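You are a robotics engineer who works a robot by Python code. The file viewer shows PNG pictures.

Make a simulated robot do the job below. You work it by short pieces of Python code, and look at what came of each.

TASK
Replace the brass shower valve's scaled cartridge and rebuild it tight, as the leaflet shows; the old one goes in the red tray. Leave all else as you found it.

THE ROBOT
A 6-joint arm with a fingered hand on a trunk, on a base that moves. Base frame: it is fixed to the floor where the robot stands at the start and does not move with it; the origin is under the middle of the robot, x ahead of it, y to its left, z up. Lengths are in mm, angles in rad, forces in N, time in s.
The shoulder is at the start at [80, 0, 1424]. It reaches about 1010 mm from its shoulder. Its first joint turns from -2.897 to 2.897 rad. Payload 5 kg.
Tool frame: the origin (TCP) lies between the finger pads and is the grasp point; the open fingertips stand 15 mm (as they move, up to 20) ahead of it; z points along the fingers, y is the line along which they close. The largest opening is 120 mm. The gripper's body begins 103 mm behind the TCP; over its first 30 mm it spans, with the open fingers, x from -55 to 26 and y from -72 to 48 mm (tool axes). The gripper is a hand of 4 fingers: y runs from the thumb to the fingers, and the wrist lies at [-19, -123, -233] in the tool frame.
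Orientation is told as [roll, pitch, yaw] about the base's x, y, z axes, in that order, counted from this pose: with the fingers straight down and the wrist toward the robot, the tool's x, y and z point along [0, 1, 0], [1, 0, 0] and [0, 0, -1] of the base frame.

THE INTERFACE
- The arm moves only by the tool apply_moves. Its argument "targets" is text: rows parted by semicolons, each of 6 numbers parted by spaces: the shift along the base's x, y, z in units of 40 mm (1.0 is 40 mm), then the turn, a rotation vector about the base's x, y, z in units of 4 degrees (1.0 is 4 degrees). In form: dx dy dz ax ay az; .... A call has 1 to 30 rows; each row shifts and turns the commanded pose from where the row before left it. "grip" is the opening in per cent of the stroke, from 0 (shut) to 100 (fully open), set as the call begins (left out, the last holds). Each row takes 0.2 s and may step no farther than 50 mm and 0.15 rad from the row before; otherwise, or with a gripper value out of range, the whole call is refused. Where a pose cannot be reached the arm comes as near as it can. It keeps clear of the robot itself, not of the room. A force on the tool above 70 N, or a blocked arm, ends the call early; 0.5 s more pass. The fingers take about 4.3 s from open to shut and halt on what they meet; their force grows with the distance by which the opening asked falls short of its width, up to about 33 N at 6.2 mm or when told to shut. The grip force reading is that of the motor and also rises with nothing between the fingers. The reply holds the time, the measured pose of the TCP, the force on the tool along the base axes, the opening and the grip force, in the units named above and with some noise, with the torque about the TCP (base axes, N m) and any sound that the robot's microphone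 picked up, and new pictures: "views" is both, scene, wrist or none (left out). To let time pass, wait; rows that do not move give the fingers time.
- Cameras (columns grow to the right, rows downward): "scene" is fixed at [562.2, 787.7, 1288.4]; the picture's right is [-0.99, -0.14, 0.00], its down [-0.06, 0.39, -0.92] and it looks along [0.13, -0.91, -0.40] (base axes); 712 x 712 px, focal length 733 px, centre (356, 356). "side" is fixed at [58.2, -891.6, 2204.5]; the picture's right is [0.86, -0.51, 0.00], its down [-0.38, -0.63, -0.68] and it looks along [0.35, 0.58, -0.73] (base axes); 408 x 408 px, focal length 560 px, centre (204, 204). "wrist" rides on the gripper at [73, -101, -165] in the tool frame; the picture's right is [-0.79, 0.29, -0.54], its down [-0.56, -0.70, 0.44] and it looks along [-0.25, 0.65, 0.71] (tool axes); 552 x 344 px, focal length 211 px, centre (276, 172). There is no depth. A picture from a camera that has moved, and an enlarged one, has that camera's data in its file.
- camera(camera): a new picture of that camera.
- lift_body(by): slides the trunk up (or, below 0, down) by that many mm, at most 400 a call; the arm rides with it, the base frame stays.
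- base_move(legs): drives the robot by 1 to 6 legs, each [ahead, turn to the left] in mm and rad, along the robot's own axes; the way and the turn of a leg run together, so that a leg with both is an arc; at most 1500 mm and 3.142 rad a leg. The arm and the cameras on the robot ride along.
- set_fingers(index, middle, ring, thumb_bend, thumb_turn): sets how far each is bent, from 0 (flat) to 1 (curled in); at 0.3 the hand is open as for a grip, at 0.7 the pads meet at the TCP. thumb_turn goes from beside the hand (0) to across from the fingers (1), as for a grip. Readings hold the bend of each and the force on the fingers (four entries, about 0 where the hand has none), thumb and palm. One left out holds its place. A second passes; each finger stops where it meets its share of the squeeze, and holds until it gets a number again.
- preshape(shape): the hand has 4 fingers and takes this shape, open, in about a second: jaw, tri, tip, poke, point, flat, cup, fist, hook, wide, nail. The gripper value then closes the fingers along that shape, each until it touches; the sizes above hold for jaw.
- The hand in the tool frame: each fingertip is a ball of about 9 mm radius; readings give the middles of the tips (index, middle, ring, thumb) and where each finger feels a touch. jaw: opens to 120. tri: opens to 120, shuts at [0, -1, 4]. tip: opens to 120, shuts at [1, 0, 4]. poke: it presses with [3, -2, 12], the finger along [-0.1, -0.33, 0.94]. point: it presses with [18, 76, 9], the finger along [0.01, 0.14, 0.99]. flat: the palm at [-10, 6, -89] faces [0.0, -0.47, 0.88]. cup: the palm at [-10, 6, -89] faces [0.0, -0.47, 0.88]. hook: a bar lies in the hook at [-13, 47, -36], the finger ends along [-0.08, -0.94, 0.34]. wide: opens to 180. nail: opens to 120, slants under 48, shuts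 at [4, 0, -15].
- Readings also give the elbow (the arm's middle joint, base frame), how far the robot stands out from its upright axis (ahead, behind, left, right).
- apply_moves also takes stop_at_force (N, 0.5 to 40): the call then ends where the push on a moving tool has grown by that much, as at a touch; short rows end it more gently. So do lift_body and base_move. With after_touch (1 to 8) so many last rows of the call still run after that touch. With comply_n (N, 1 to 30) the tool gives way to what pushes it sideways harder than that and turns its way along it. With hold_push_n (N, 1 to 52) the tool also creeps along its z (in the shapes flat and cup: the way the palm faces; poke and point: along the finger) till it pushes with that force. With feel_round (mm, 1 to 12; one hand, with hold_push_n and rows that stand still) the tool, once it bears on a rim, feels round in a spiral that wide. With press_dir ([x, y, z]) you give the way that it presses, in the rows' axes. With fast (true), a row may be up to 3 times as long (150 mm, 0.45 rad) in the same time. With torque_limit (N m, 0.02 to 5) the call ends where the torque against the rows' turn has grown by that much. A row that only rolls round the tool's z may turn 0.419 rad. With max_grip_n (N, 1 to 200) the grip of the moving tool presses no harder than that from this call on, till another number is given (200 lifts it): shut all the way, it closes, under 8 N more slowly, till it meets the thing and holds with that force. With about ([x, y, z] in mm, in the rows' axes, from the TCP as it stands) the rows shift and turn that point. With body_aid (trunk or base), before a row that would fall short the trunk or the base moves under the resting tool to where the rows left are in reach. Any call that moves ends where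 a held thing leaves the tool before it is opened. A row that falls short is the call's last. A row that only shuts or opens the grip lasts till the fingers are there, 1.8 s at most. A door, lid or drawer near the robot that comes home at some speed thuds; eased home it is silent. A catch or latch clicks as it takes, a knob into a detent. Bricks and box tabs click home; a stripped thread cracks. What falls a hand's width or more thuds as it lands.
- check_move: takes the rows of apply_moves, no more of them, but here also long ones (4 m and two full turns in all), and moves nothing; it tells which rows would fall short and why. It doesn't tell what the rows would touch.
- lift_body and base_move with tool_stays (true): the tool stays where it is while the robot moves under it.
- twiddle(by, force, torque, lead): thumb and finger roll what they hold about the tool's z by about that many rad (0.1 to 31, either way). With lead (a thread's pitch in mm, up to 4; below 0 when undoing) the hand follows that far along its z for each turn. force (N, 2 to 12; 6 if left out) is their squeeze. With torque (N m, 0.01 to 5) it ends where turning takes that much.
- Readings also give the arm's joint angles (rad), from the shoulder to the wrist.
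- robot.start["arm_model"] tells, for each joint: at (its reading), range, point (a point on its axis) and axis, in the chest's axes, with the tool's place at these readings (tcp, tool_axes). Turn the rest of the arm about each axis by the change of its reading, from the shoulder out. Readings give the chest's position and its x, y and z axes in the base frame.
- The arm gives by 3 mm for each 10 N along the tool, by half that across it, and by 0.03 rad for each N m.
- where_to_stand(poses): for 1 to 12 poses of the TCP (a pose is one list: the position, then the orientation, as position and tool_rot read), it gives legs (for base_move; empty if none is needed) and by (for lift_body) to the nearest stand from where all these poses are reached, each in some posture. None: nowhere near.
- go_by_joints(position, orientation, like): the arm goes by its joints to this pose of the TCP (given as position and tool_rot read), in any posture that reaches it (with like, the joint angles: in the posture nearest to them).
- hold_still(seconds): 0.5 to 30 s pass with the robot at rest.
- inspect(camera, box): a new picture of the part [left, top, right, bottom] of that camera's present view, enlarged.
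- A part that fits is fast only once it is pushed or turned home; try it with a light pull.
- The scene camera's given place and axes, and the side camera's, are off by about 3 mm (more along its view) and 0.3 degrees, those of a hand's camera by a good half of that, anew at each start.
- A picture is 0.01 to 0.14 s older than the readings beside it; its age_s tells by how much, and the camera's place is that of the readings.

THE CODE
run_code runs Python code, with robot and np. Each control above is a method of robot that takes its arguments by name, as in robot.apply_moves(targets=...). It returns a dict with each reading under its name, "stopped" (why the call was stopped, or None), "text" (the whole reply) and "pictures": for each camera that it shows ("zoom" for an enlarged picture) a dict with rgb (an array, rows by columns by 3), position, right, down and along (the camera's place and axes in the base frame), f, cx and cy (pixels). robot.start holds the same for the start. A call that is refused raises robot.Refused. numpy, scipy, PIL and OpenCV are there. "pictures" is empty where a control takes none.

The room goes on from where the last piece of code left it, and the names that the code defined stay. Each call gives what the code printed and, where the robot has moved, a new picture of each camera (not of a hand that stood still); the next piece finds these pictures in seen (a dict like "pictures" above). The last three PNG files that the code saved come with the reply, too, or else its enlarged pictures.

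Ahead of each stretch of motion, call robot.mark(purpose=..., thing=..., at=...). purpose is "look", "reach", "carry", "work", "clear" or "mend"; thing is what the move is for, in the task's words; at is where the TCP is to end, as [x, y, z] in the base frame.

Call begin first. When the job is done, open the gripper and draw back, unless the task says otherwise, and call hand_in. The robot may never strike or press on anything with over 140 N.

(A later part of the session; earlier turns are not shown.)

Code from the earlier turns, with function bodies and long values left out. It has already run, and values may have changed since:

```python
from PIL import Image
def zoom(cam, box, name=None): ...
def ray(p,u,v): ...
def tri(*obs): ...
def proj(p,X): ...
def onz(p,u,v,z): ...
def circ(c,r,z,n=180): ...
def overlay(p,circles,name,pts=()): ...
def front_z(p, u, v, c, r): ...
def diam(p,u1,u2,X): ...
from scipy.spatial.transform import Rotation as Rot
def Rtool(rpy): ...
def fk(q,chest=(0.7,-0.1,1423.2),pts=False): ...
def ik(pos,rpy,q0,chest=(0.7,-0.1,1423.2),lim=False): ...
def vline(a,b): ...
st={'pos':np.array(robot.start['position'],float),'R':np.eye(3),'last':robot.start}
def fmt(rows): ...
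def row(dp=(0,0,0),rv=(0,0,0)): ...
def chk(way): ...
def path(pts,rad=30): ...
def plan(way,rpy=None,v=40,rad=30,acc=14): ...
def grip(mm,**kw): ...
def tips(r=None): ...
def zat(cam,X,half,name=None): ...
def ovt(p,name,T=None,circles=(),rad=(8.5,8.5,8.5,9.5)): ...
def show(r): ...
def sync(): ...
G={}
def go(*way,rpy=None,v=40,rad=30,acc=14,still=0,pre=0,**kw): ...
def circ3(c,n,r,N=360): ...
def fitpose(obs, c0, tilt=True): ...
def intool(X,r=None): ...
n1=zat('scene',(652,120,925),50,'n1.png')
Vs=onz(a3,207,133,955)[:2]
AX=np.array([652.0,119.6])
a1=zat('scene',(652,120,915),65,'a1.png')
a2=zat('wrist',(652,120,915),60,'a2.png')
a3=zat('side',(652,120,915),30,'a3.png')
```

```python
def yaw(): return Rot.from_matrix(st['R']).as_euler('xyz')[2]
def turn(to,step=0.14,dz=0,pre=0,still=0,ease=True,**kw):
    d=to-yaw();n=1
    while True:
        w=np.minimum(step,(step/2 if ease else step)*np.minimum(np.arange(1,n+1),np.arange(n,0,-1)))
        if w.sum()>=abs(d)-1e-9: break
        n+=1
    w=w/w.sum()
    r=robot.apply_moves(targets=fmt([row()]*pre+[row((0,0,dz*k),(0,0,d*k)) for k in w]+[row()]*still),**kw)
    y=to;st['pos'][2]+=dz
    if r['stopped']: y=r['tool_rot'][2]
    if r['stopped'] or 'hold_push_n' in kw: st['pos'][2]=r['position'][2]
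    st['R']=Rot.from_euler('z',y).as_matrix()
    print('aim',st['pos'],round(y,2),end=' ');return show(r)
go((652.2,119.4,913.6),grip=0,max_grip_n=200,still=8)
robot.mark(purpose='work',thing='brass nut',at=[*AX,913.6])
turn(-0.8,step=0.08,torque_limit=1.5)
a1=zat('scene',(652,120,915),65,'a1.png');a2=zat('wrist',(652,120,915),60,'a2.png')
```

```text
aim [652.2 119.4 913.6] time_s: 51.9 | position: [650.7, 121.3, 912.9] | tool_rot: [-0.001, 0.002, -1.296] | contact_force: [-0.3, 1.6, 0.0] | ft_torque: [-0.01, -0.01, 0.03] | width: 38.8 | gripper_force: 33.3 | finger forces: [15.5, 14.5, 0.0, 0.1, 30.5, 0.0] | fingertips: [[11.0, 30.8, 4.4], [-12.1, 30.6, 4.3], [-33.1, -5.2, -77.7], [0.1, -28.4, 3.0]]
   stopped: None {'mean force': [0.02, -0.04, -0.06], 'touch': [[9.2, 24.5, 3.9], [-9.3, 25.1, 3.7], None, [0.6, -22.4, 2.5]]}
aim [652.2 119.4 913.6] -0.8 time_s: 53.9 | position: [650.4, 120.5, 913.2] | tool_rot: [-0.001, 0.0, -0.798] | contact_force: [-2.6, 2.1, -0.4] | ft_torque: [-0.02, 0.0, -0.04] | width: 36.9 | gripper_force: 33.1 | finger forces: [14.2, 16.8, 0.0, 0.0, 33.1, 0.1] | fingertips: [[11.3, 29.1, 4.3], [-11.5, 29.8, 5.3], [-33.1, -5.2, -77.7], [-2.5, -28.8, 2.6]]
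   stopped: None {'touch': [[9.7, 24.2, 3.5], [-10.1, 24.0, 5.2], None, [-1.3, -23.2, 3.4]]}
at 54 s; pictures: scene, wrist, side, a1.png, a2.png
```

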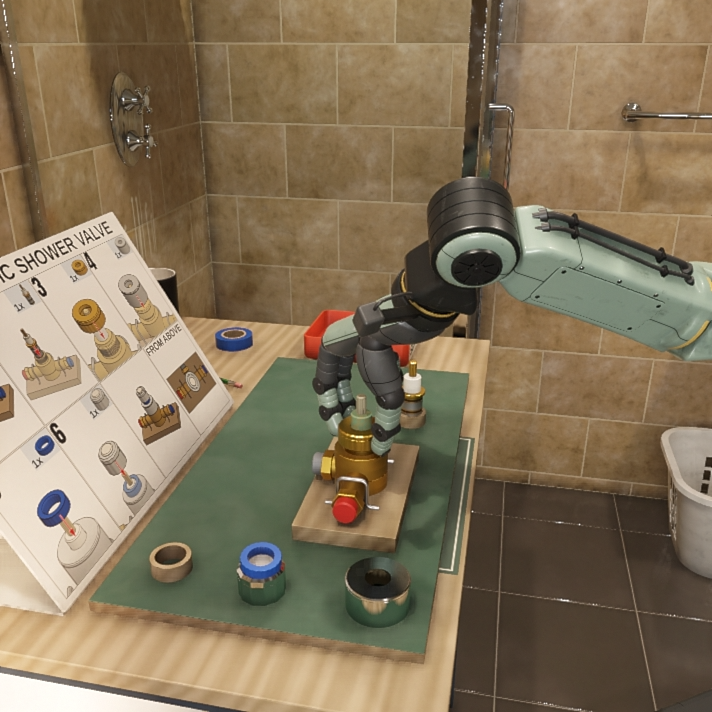

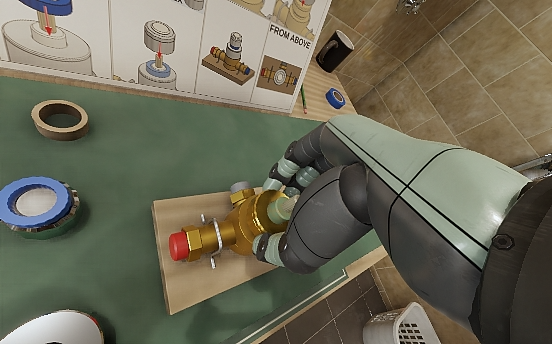

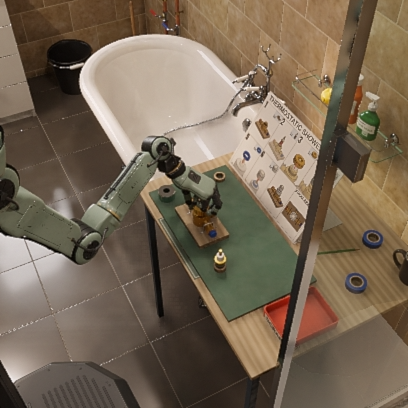

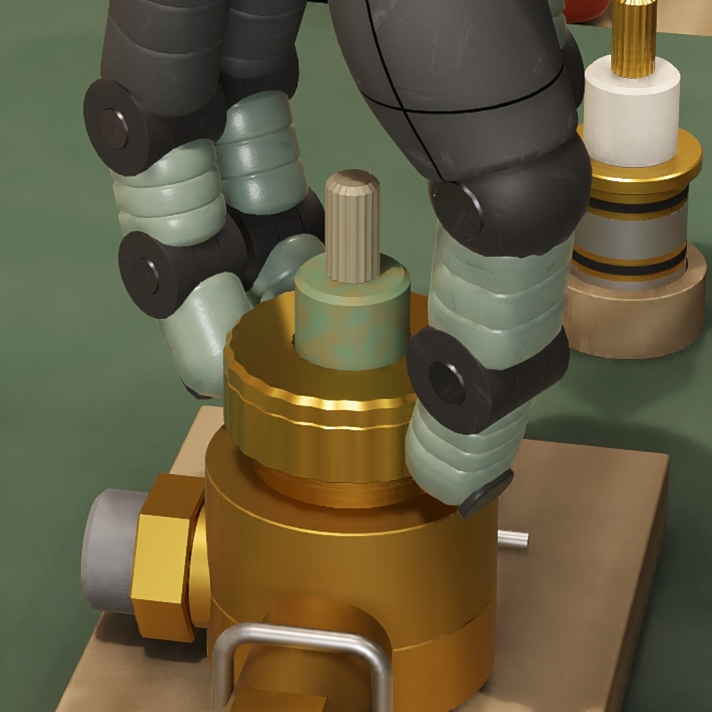

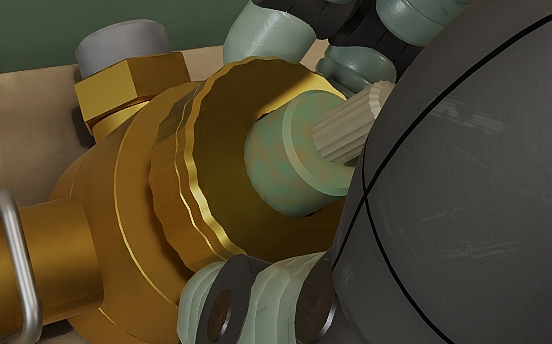

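```python
NP=[('tight',n1),('0.5',a1)]
try:
    turn(1.84,step=0.28,dz=1.2,max_grip_n=16)
except robot.Refused as e:
    print('refused',e); turn(1.84,step=0.145,dz=1.2,max_grip_n=16)
a1=zat('scene',(652,120,925),50,'a1.png');NP.append(('pi',a1));a2=zat('wrist',(652,120,915),60,'a2.png')
```

```text
aim [652.2 119.4 914.8] 1.84 time_s: 56.7 | position: [653.3, 117.0, 914.0] | tool_rot: [-0.005, -0.001, 1.838] | contact_force: [2.9, -1.7, -0.2] | ft_torque: [0.04, -0.01, -0.03] | width: 40.2 | gripper_force: 15.6 | finger forces: [6.8, 8.1, 0.1, 0.0, 15.7, 0.0] | fingertips: [[10.6, 30.4, 5.6], [-11.2, 28.4, 4.1], [-33.1, -5.2, -77.7], [0.5, -31.3, 3.6]]
   stopped: None {'touch': [[9.8, 24.2, 4.3], [-8.3, 22.9, 4.2], None, [-0.4, -24.4, 3.8]]}
at 57 s; pictures: scene, wrist, side, a1.png, a2.png
```

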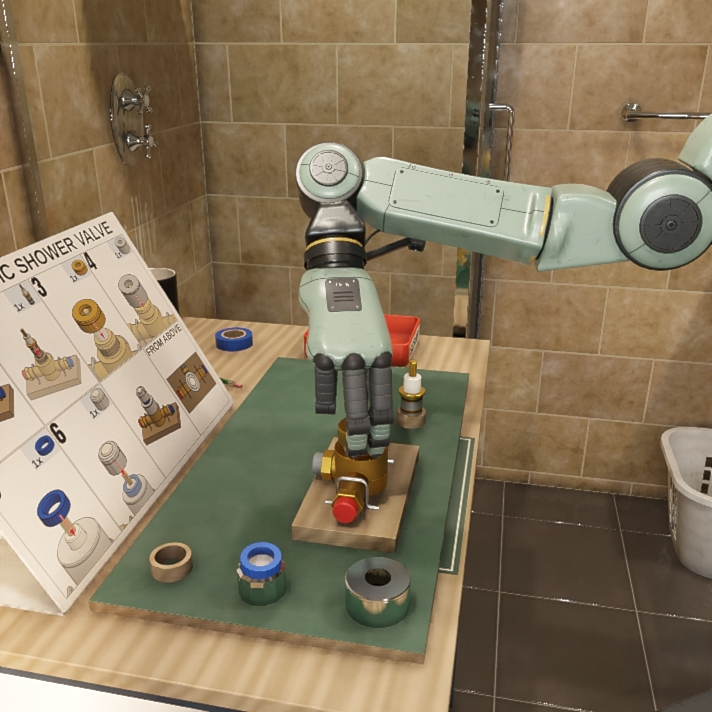

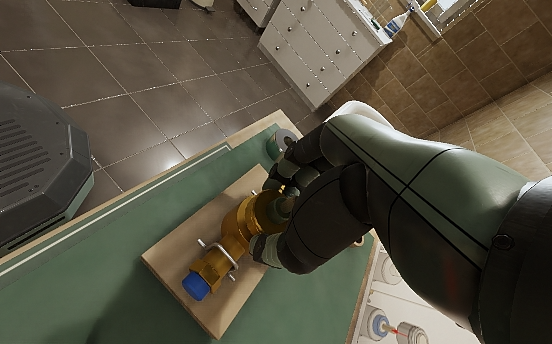

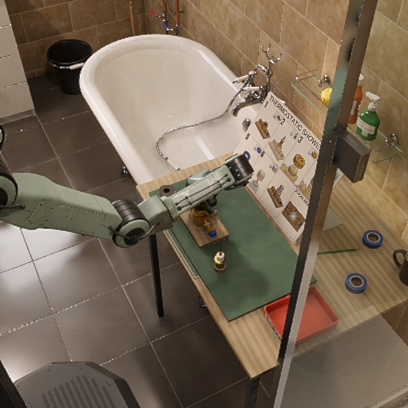

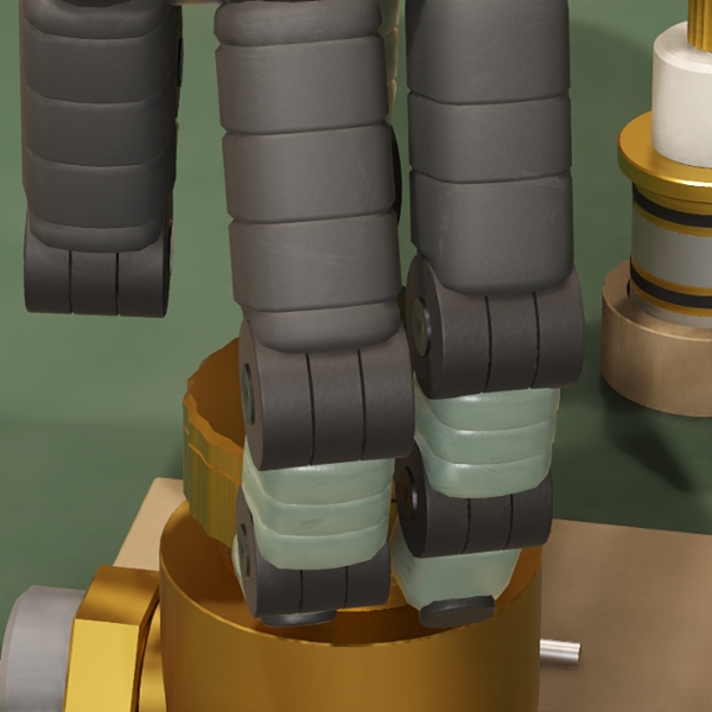

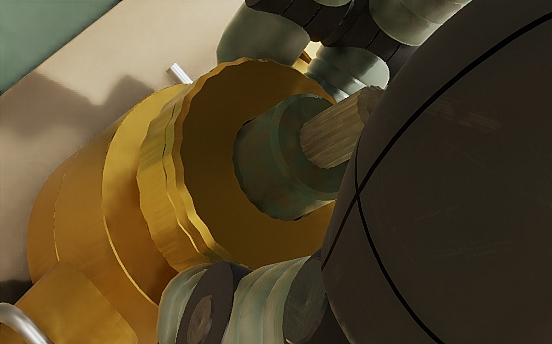

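```python
def stroke_off(dz):
    grip(62)
    turn(-1.3,step=0.36)
    grip(0,max_grip_n=16)
    return turn(1.84,step=0.3,dz=dz,still=2)
stroke_off(1.6)
a1=zat('scene',(652,120,925),50,'a1.png');NP.append(('2pi',a1));a2=zat('wrist',(652,120,915),60,'a2.png')
def strip(name='s.png',box=(150,280,260,600)):
    ims=[p['rgb'][box[1]:box[3],box[0]:box[2]] for n,p in NP if n!='0.5']
    im=np.hstack(ims);Image.fromarray(im).resize((im.shape[1]*2,im.shape[0]*2),Image.LANCZOS).save(name)
strip()
```

```text
time_s: 58.3 | position: [652.5, 118.9, 914.4] | tool_rot: [0.002, 0.001, 1.841] | contact_force: [-0.6, -0.5, -0.5] | ft_torque: [-0.02, -0.02, -0.01] | width: 61.8 | gripper_force: 0.0 | finger forces: [0.0, 0.1, 0.0, 0.0, 0.0, 0.0] | fingertips: [[12.4, 41.5, 5.3], [-12.3, 40.1, 4.5], [-33.5, -7.7, -65.5], [-0.2, -41.1, 4.1]]
   stopped: None {'mean force': [0.72, -0.78, 0.07]}
aim [652.2 119.4 914.8] -1.3 time_s: 61.1 | position: [651.5, 120.1, 913.9] | tool_rot: [0.003, 0.0, -1.304] | contact_force: [-1.0, -0.1, 0.8] | ft_torque: [-0.01, -0.02, 0.05] | width: 61.8 | gripper_force: 0.1 | finger forces: [0.0, 0.0, 0.0, 0.0, 0.1, 0.0] | fingertips: [[12.4, 41.5, 5.3], [-12.3, 40.1, 4.5], [-33.5, -7.7, -65.5], [-0.2, -41.1, 4.1]]
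time_s: 62.8 | position: [651.5, 119.7, 913.5] | tool_rot: [0.0, 0.0, -1.302] | contact_force: [-0.1, -0.8, 0.5] | ft_torque: [0.0, -0.02, -0.07] | width: 40.4 | gripper_force: 16.2 | finger forces: [7.5, 7.8, 0.0, 0.1, 13.6, 0.1] | fingertips: [[11.8, 28.8, 5.1], [-11.4, 29.8, 4.9], [-33.1, -7.5, -72.6], [0.2, -31.5, 3.4]]
   stopped: None {'mean force': [-0.2, -0.72, -0.11], 'touch': [[10.5, 23.3, 5.3], [-8.2, 22.3, 4.8], None, [1.5, -24.0, 2.8]]}
aim [652.2 119.4 916.4] 1.84 time_s: 65.8 | position: [651.6, 120.1, 914.3] | tool_rot: [-0.003, -0.004, 1.847] | contact_force: [1.5, -3.7, -0.4] | ft_torque: [-0.11, -0.05, -0.01] | width: 39.6 | gripper_force: 16.0 | finger forces: [6.4, 7.0, 0.0, 0.0, 16.1, 0.1] | fingertips: [[11.2, 28.2, 5.6], [-11.2, 28.5, 4.8], [-32.2, -4.8, -78.1], [0.8, -32.0, 3.9]]
   stopped: None {'mean force': [1.64, -2.79, -0.15], 'touch': [[10.6, 21.8, 4.8], [-7.4, 22.8, 4.1], None, [1.3, -24.6, 3.6]]}
at 66 s; pictures: scene, wrist, side, a1.png, a2.png, s.png
```

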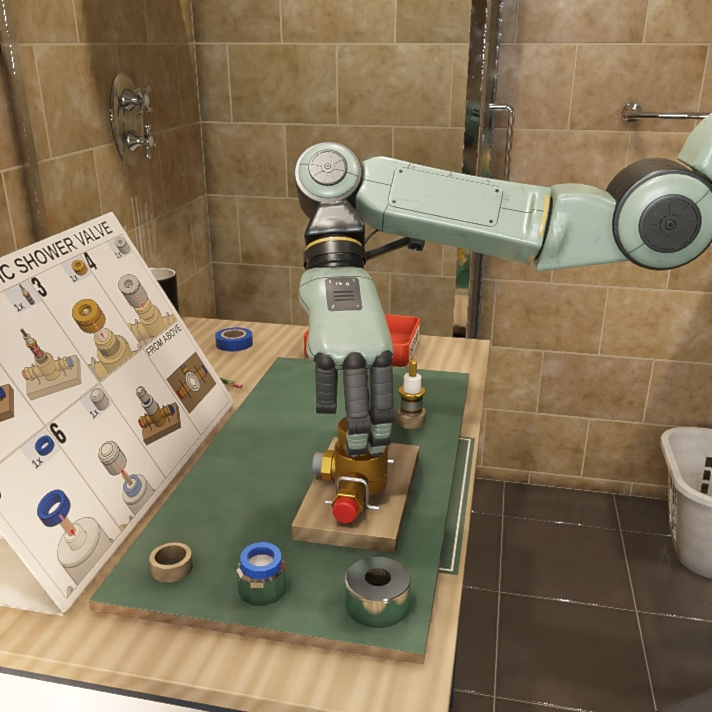

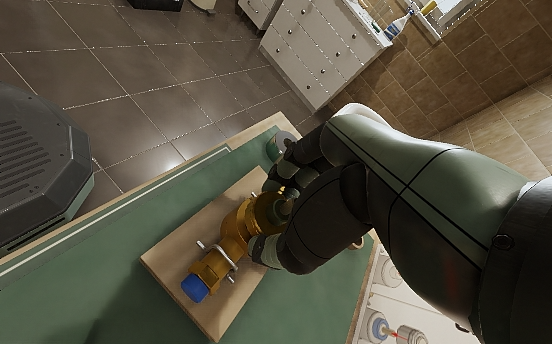

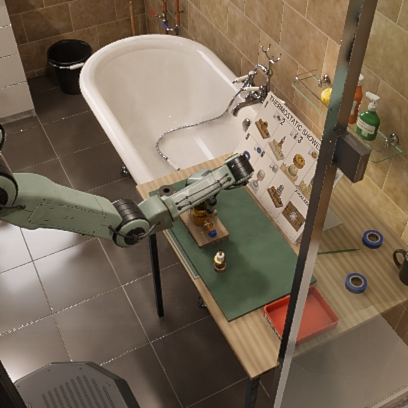

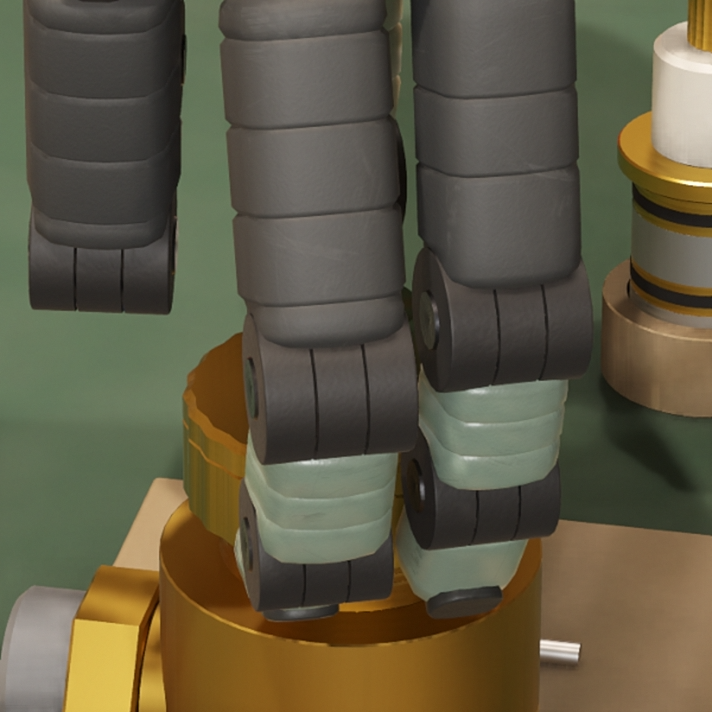

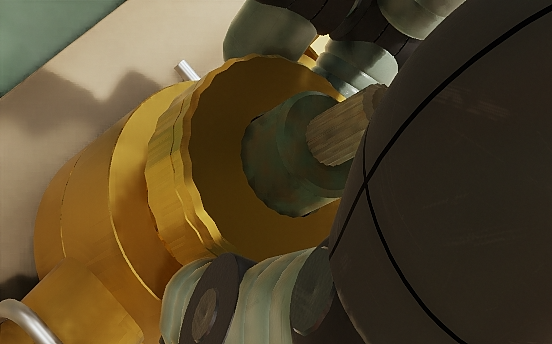

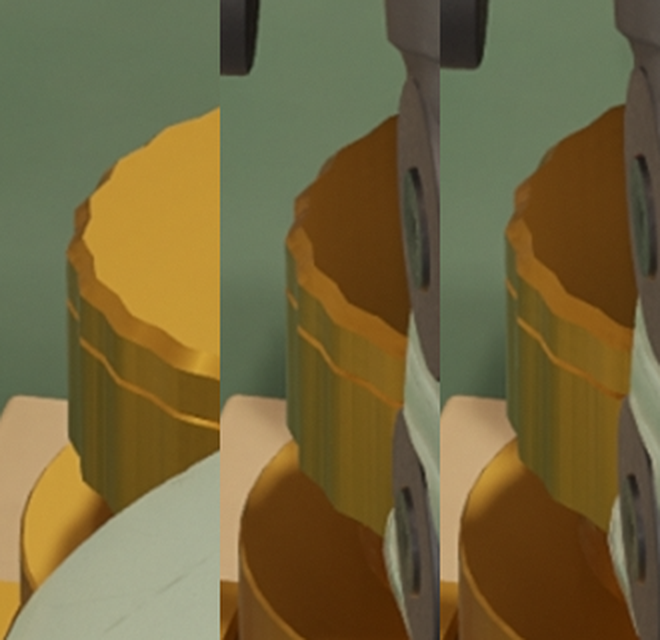

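```python
def pull(d=3,f=4):
    p=st['pos'].copy()
    return go(p+[0,0,d],v=1.5,acc=1.5,stop_at_force=f,still=2)
pull()
a1=zat('scene',(652,120,925),50,'a1.png');NP.append(('2pi+',a1));strip()
```

```text
aim [652.2 119.4 914.3] time_s: 66.9 | position: [651.8, 120.0, 914.3] | tool_rot: [-0.001, -0.004, 1.847] | contact_force: [-0.1, -0.8, -0.3] | ft_torque: [-0.06, -0.04, 0.01] | width: 39.2 | gripper_force: 16.4 | finger forces: [7.4, 7.3, 0.0, 0.0, 15.6, 0.1] | fingertips: [[11.2, 28.2, 5.6], [-11.2, 28.5, 4.8], [-32.2, -4.8, -78.1], [0.8, -32.0, 3.9]]
   stopped: stopped in row 3: the force on the tool changed by as much as was asked; the commanded pose now lies on the row's line, as far along as the tool got {'touch': [[9.9, 21.7, 4.9], [-7.9, 21.8, 5.2], None, [1.0, -25.5, 3.9]], 'stopped in row 3': "the force on the tool changed by as much as was asked; the commanded pose now lies on the row's line, as far along as the tool got"}
at 67 s; pictures: scene, wrist, side, a1.png, s.png
```

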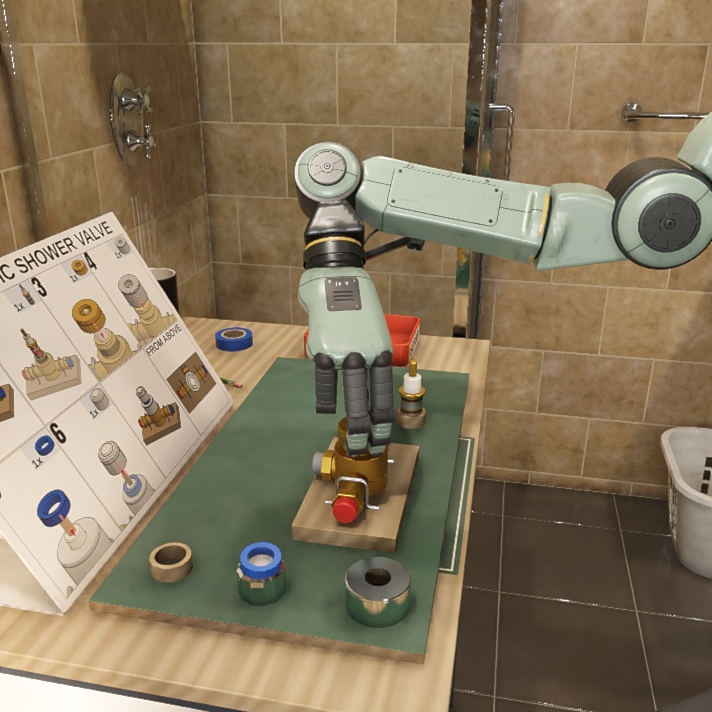

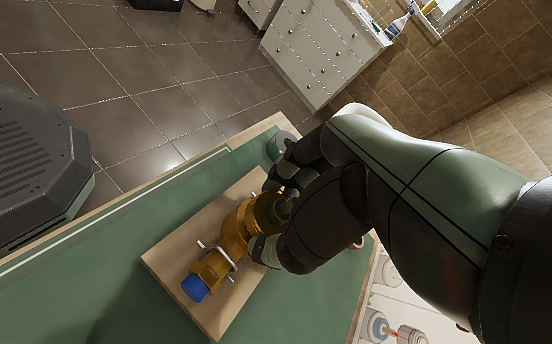

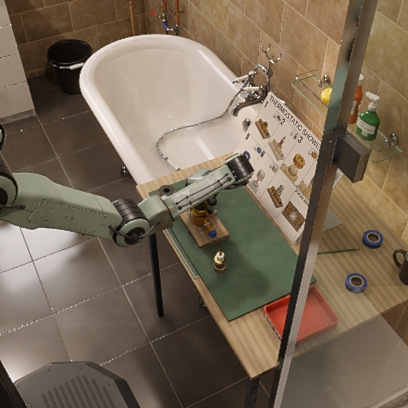

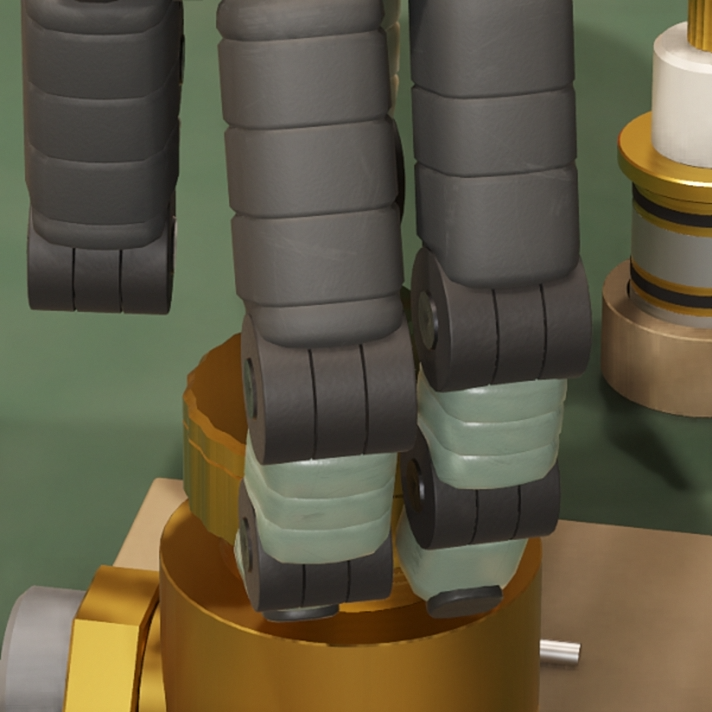

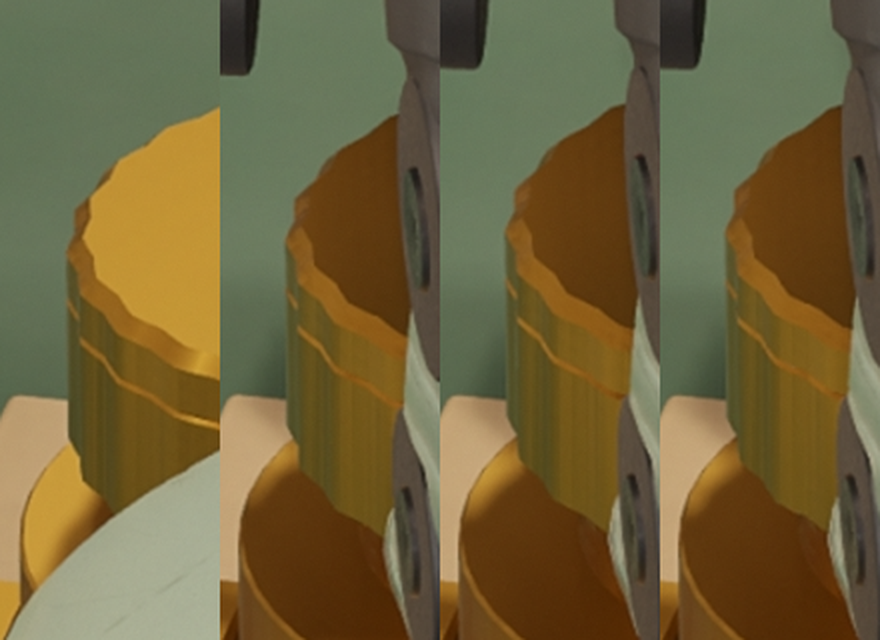

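```python
def stroke_off(dz,back=0):
    grip(62)
    turn(-1.3,step=0.36,dz=back)
    grip(0,max_grip_n=16)
    return turn(1.84,step=0.3,dz=dz,still=2)
stroke_off(3.0,0)
a1=zat('scene',(652,120,925),50);NP.append(('3pi',a1));strip()
```

```text
time_s: 68.5 | position: [652.4, 119.6, 915.7] | tool_rot: [-0.001, -0.004, 1.847] | contact_force: [-0.9, 0.3, 0.2] | ft_torque: [0.0, 0.0, -0.01] | width: 62.0 | gripper_force: 0.1 | finger forces: [0.0, 0.1, 0.1, 0.0, 0.0, 0.0] | fingertips: [[11.9, 40.1, 4.7], [-10.8, 40.4, 5.1], [-32.6, -8.1, -65.5], [0.9, -42.1, 3.3]]
   stopped: None {'mean force': [0.02, -0.24, -0.29]}
aim [652.2 119.4 914.3] -1.3 time_s: 71.2 | position: [652.0, 119.7, 916.2] | tool_rot: [0.004, -0.009, -1.296] | contact_force: [0.0, -0.4, 0.0] | ft_torque: [-0.01, 0.02, 0.04] | width: 61.9 | gripper_force: 0.1 | finger forces: [0.0, 0.0, 0.0, 0.0, 0.0, 0.1] | fingertips: [[11.9, 40.1, 4.7], [-10.8, 40.4, 5.1], [-32.6, -8.1, -65.5], [-0.3, -41.3, 3.2]]
time_s: 72.9 | position: [652.3, 119.5, 915.8] | tool_rot: [0.0, -0.008, -1.295] | contact_force: [0.1, -2.5, 0.2] | ft_torque: [0.02, -0.03, -0.05] | width: 40.4 | gripper_force: 16.0 | finger forces: [8.1, 7.8, 0.0, 0.0, 13.7, 0.0] | fingertips: [[12.7, 29.2, 5.0], [-10.7, 30.3, 3.8], [-33.7, -8.2, -72.4], [0.2, -31.1, 3.7]]
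   stopped: None {'mean force': [0.3, -0.97, 0.25], 'touch': [[10.4, 23.1, 4.8], [-8.6, 24.0, 2.6], None, [0.4, -24.2, 3.8]]}
aim [652.2 119.4 917.3] 1.84 time_s: 75.9 | position: [652.5, 119.6, 917.0] | tool_rot: [-0.003, -0.01, 1.849] | contact_force: [-0.5, -2.6, -4.0] | ft_torque: [0.01, -0.04, -0.06] | width: 39.7 | gripper_force: 16.5 | finger forces: [7.7, 5.4, 0.0, 0.0, 15.1, 0.0] | fingertips: [[11.8, 27.9, 4.7], [-12.3, 27.9, 5.5], [-33.2, -5.1, -76.3], [1.6, -33.3, 3.1]]
   stopped: None {'mean force': [-1.54, -2.26, -3.73], 'touch': [[9.5, 21.7, 4.9], [-7.8, 22.4, 5.0], None, [1.0, -24.9, 3.3]]}
at 76 s; pictures: scene, wrist, side, s.png
```

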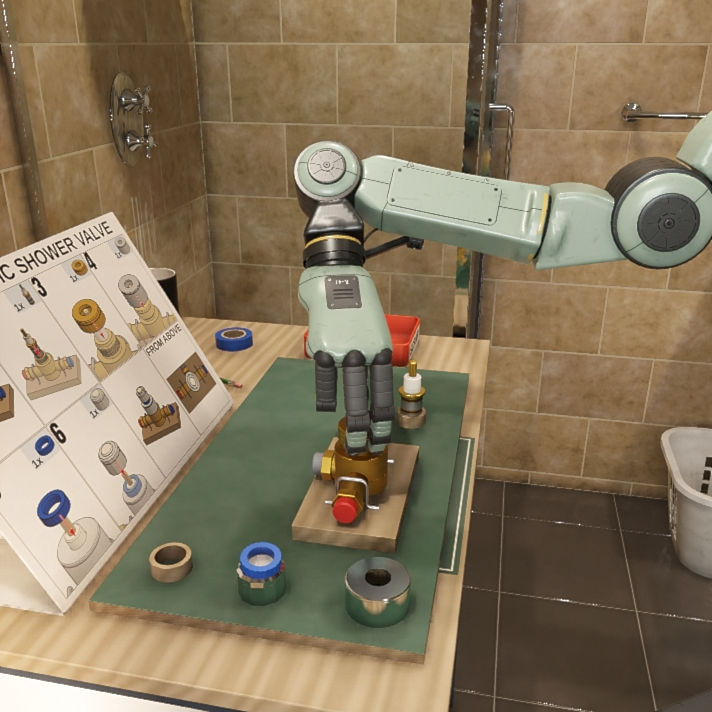

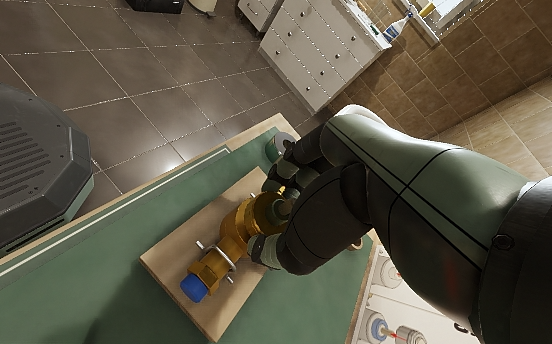

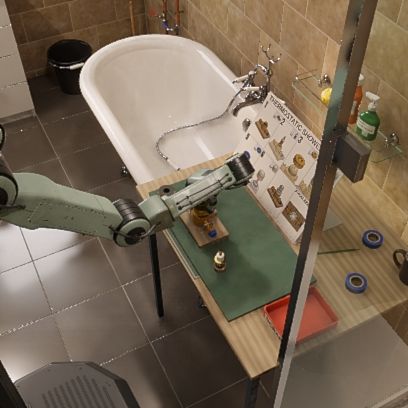

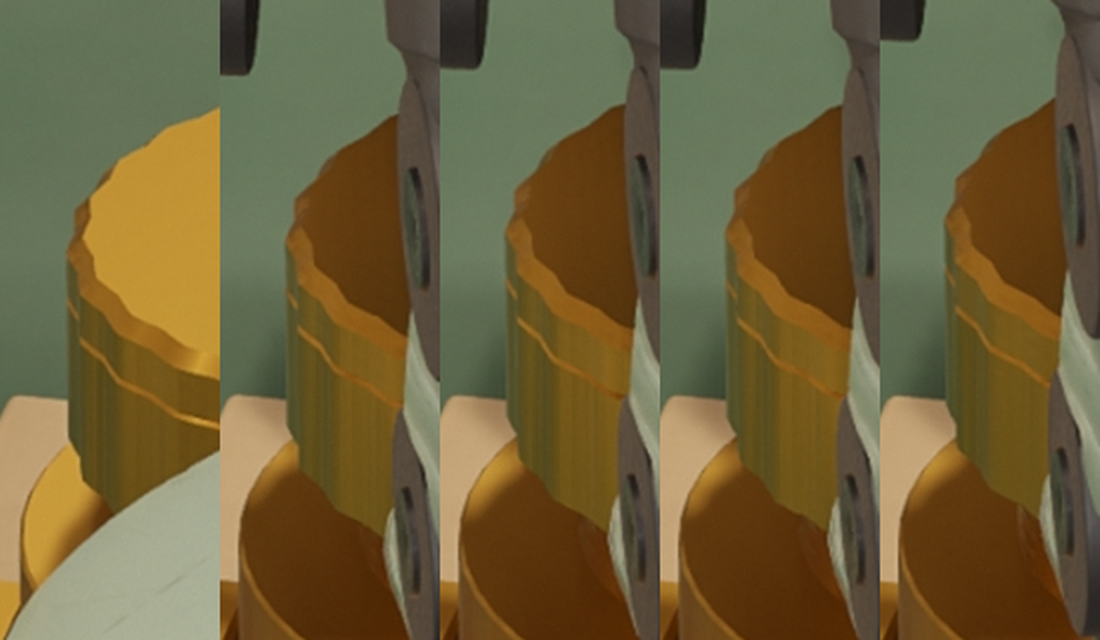

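```python
st['pos'][2]+=1.6
stroke_off(3.2,-2.7)
a1=zat('scene',(652,120,925),50);NP.append(('4pi',a1));strip()
```

```text
time_s: 77.8 | position: [652.6, 119.8, 916.8] | tool_rot: [-0.003, -0.008, 1.847] | contact_force: [-0.2, -0.5, 0.2] | ft_torque: [0.0, 0.01, 0.01] | width: 61.2 | gripper_force: 0.1 | finger forces: [0.1, 0.1, 0.0, 0.1, 0.1, 0.1] | fingertips: [[10.3, 40.0, 4.8], [-10.8, 40.1, 5.1], [-32.6, -8.1, -65.8], [-0.2, -41.4, 3.7]]
   stopped: None {'mean force': [-0.41, -0.35, -0.37]}
aim [652.2 119.4 916.2] -1.3 time_s: 80.6 | position: [651.6, 120.6, 915.9] | tool_rot: [0.0, -0.01, -1.298] | contact_force: [0.2, -0.6, -0.8] | ft_torque: [0.0, 0.0, 0.01] | width: 61.4 | gripper_force: 0.1 | finger forces: [0.1, 0.1, 0.0, 0.0, 0.1, 0.0] | fingertips: [[10.3, 40.0, 4.8], [-10.8, 40.1, 5.1], [-32.6, -8.1, -65.8], [-0.2, -41.4, 3.7]]
time_s: 82.3 | position: [651.4, 119.5, 915.0] | tool_rot: [-0.004, -0.01, -1.293] | contact_force: [0.5, -3.1, 0.4] | ft_torque: [-0.03, 0.0, 0.05] | width: 40.7 | gripper_force: 16.2 | finger forces: [7.9, 7.6, 0.0, 0.0, 13.4, 0.1] | fingertips: [[12.3, 28.9, 5.1], [-11.9, 28.2, 4.8], [-32.8, -7.7, -71.9], [0.1, -31.0, 2.8]]
   stopped: None {'mean force': [0.24, -1.09, -0.15], 'touch': [[8.8, 23.2, 4.8], [-9.3, 23.8, 5.4], None, [0.0, -23.4, 3.2]]}
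aim [652.2 119.4 919.4] 1.84 time_s: 85.5 | position: [651.7, 120.3, 916.9] | tool_rot: [0.001, -0.007, 1.846] | contact_force: [-1.1, -0.3, -5.2] | ft_torque: [0.04, -0.02, -0.02] | width: 38.7 | gripper_force: 16.0 | finger forces: [7.2, 7.2, 0.0, 0.1, 13.8, 0.0] | fingertips: [[12.3, 28.3, 4.9], [-11.7, 27.5, 4.6], [-32.5, -5.5, -79.2], [-0.6, -32.1, 3.1]]
   stopped: None {'mean force': [-0.58, -0.44, -5.62], 'touch': [[8.9, 21.7, 4.9], [-9.1, 21.6, 4.9], None, [-0.3, -25.1, 2.5]]}
at 85 s; pictures: scene, wrist, side, s.png
```

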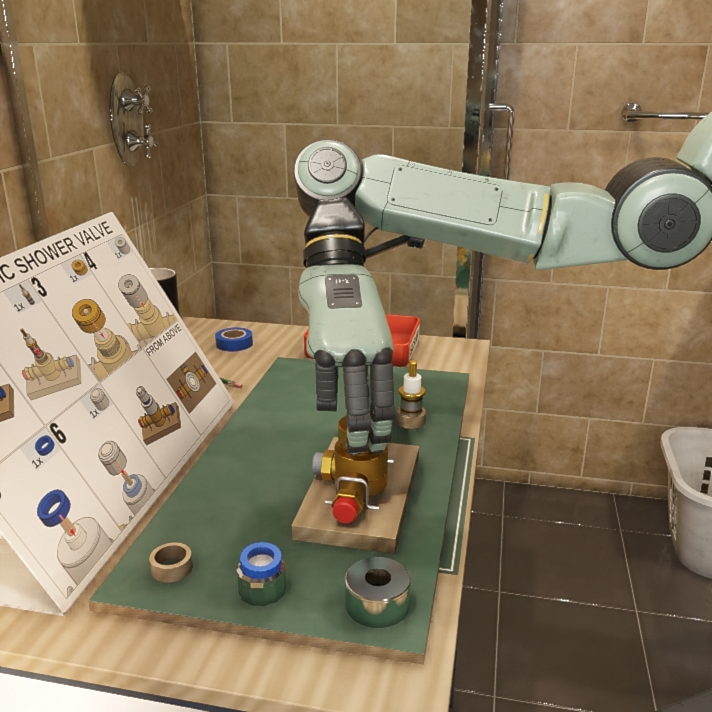

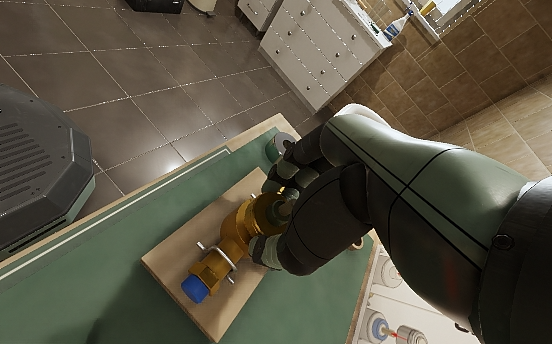

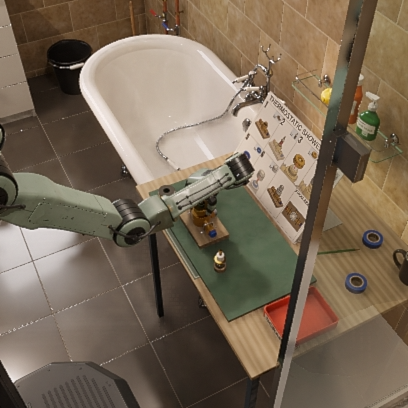

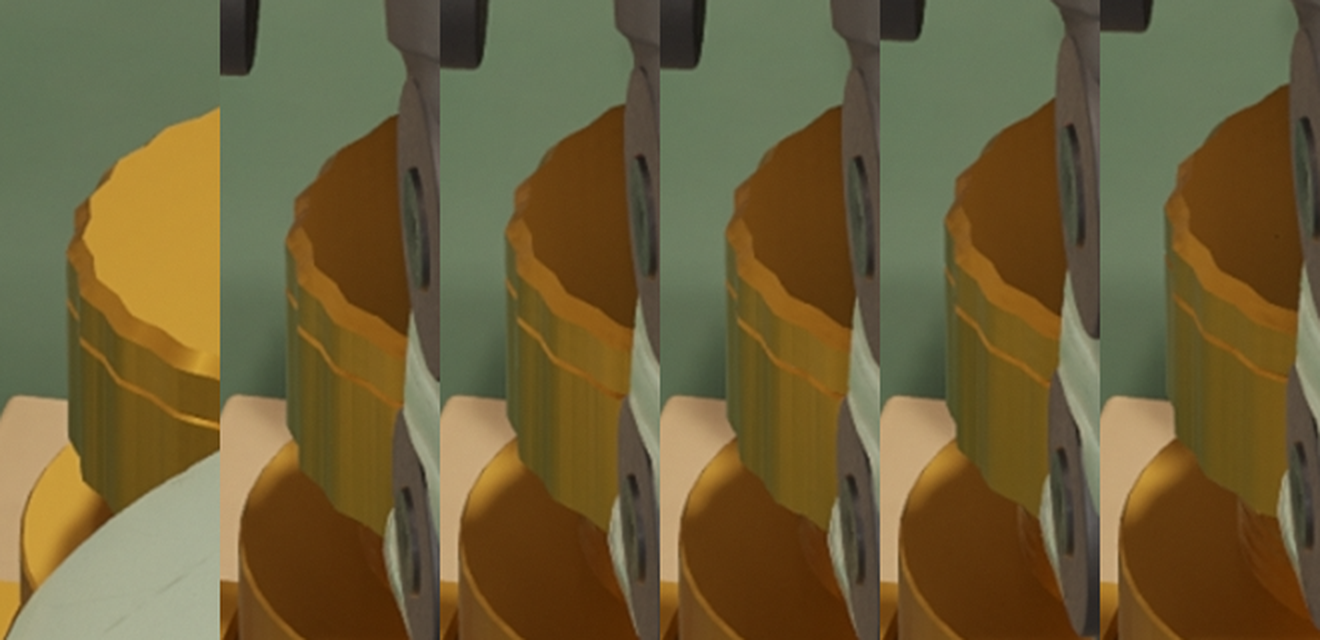

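```python
def turn(to,step=0.14,dz=0,pre=0,still=0,ease=True,tilt=(0,0),dxy=(0,0),**kw):
    d=to-yaw();n=1
    while True:
        w=np.minimum(step,(step/2 if ease else step)*np.minimum(np.arange(1,n+1),np.arange(n,0,-1)))
        if w.sum()>=abs(d)-1e-9: break
        n+=1
    w=w/w.sum()
    rows=[row((dxy[0]*k,dxy[1]*k,dz*k),(0,0,d*k)) for k in w]
    if any(tilt): rows.append(row(rv=(*tilt,0)))
    r=robot.apply_moves(targets=fmt([row()]*pre+rows+[row()]*still),**kw)
    y=to;st['pos']+=np.array([*dxy,dz])
    if r['stopped']: y=r['tool_rot'][2]
    if r['stopped'] or 'hold_push_n' in kw: st['pos'][2]=r['position'][2]
    st['R']=Rot.from_euler('z',y).as_matrix()
    print('aim',st['pos'],round(y,2),end=' ');return show(r)
def stroke_off(dz,back=0,tilt=(0,0)):
    grip(62)
    turn(-1.3,step=0.36,dz=back,tilt=tilt)
    grip(0,max_grip_n=16)
    return turn(1.84,step=0.3,dz=dz,still=2)
stroke_off(3.2,-2.2,(0,0.007))
a1=zat('scene',(652,120,925),50);NP.append(('5pi',a1));strip()
```

```text
time_s: 87.3 | position: [651.2, 120.3, 917.1] | tool_rot: [0.001, -0.006, 1.847] | contact_force: [0.3, 0.5, 0.1] | ft_torque: [0.01, 0.05, -0.01] | width: 61.9 | gripper_force: 0.1 | finger forces: [0.0, 0.1, 0.0, 0.0, 0.1, 0.0] | fingertips: [[10.8, 40.2, 4.8], [-11.6, 40.3, 4.1], [-33.7, -8.1, -66.2], [-0.6, -41.6, 2.7]]
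   stopped: None {'mean force': [-0.05, -0.04, -1.05]}
aim [652.2 119.4 917.2] -1.3 time_s: 90.2 | position: [651.5, 120.4, 916.8] | tool_rot: [-0.009, -0.004, -1.296] | contact_force: [-0.1, 0.0, 0.6] | ft_torque: [0.0, -0.02, -0.01] | width: 62.1 | gripper_force: 0.1 | finger forces: [0.0, 0.0, 0.0, 0.0, 0.0, 0.0] | fingertips: [[10.8, 40.2, 4.8], [-12.6, 40.3, 3.6], [-33.7, -8.1, -66.2], [-0.6, -41.6, 2.7]]
time_s: 91.9 | position: [651.7, 119.9, 916.4] | tool_rot: [-0.011, -0.004, -1.292] | contact_force: [-0.5, -1.3, 0.5] | ft_torque: [0.01, -0.01, -0.05] | width: 43.0 | gripper_force: 16.2 | finger forces: [8.3, 6.7, 0.1, 0.0, 13.5, 0.1] | fingertips: [[11.1, 28.7, 4.7], [-10.9, 29.3, 3.9], [-34.1, -8.9, -71.6], [0.6, -30.7, 2.4]]
   stopped: None {'mean force': [0.02, -0.71, 0.21], 'touch': [[10.8, 23.1, 4.7], [-8.2, 22.9, 3.3], None, [-0.7, -23.3, 3.0]]}
aim [652.2 119.4 920.4] 1.84 time_s: 94.9 | position: [651.5, 120.3, 920.2] | tool_rot: [-0.008, -0.005, 1.857] | contact_force: [3.6, -2.9, -6.1] | ft_torque: [-0.05, -0.01, -0.01] | width: 39.7 | gripper_force: 16.0 | finger forces: [6.8, 5.8, 0.0, 0.0, 16.3, 0.1] | fingertips: [[11.3, 27.6, 4.9], [-11.0, 27.8, 3.6], [-33.1, -4.4, -78.2], [0.7, -31.9, 3.6]]
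   stopped: None {'mean force': [3.24, -3.11, -5.74], 'touch': [[9.8, 22.0, 4.7], [-9.0, 22.1, 3.7], None, [1.3, -24.7, 3.3]]}
at 95 s; pictures: scene, wrist, side, s.png
```

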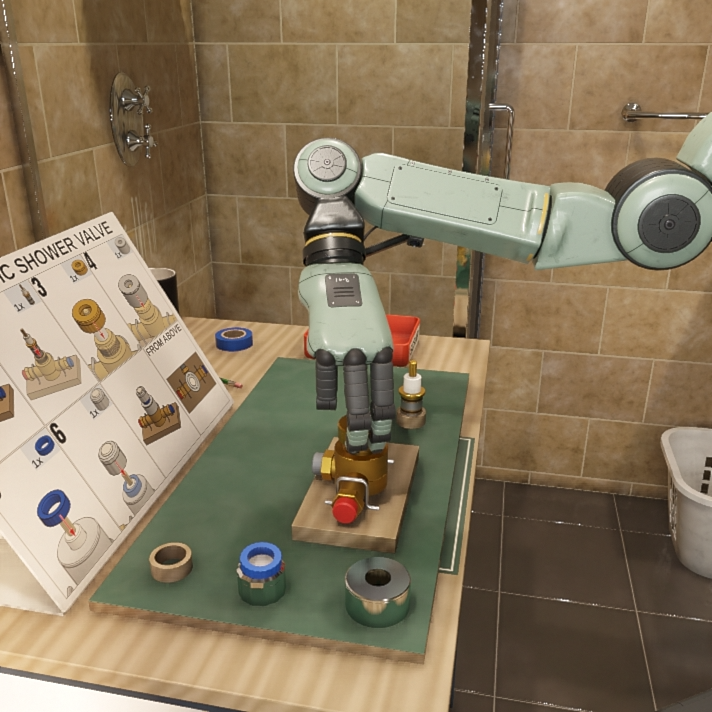

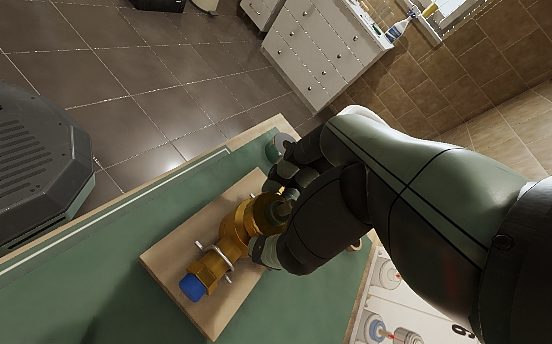

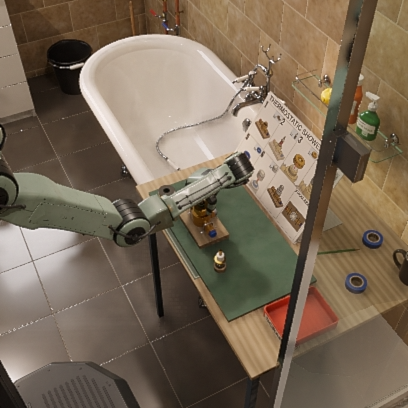

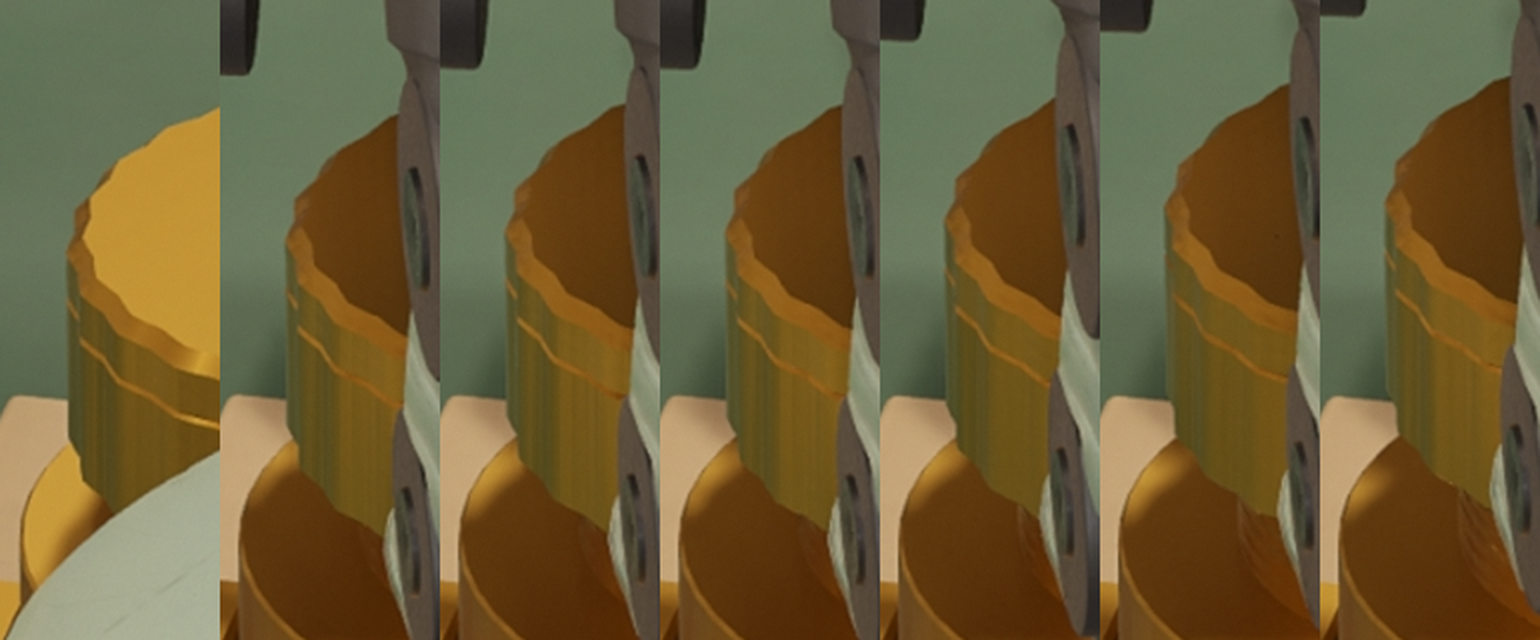

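```python
stroke_off(3.2,-2.2)
a1=zat('scene',(652,120,925),50);NP.append(('6pi',a1));strip()
```

```text
time_s: 96.8 | position: [651.0, 120.2, 919.9] | tool_rot: [-0.008, -0.005, 1.857] | contact_force: [0.4, 0.5, 0.2] | ft_torque: [0.03, -0.04, -0.01] | width: 61.1 | gripper_force: 0.1 | finger forces: [0.1, 0.0, 0.0, 0.1, 0.0, 0.0] | fingertips: [[12.7, 38.9, 5.0], [-11.1, 39.7, 4.5], [-33.0, -9.1, -66.2], [-1.2, -42.2, 3.6]]
   stopped: None {'mean force': [1.0, -0.82, -1.2]}
aim [652.2 119.4 918.2] -1.3 time_s: 99.5 | position: [651.1, 120.2, 919.5] | tool_rot: [-0.003, -0.001, -1.293] | contact_force: [1.0, 0.4, -0.3] | ft_torque: [0.0, -0.01, -0.02] | width: 62.0 | gripper_force: 0.0 | finger forces: [0.1, 0.0, 0.0, 0.1, 0.0, 0.1] | fingertips: [[12.7, 38.9, 5.0], [-11.1, 39.7, 4.5], [-33.4, -9.1, -64.6], [-1.2, -42.2, 3.6]]
time_s: 101.2 | position: [650.4, 119.3, 918.7] | tool_rot: [-0.007, -0.001, -1.293] | contact_force: [-0.8, -2.1, -0.1] | ft_torque: [-0.08, -0.01, -0.01] | width: 41.1 | gripper_force: 16.3 | finger forces: [9.2, 7.3, 0.1, 0.0, 14.7, 0.0] | fingertips: [[11.3, 29.1, 5.1], [-11.0, 28.9, 3.9], [-32.9, -8.0, -71.3], [0.2, -31.5, 2.2]]
   stopped: None {'mean force': [0.31, -1.21, 0.02], 'touch': [[11.2, 22.6, 4.6], [-8.0, 22.9, 4.1], None, [1.3, -24.2, 3.0]]}
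aim [652.2 119.4 921.4] 1.84 time_s: 104.8 | position: [652.5, 120.3, 920.8] | tool_rot: [-0.014, 0.002, 1.848] | contact_force: [0.2, 1.3, -1.4] | ft_torque: [-0.03, -0.02, -0.04] | width: 39.9 | gripper_force: 16.6 | finger forces: [9.4, 6.8, 0.0, 0.0, 14.7, 0.0] | fingertips: [[11.8, 28.4, 5.3], [-11.7, 27.8, 4.2], [-33.8, -5.4, -78.1], [0.7, -32.2, 2.6]]
   stopped: None {'mean force': [-0.21, 0.04, -1.32], 'touch': [[10.6, 22.3, 4.3], [-8.4, 22.2, 3.9], None, [1.4, -24.9, 3.0]]}
at 105 s; pictures: scene, wrist, side, s.png
```

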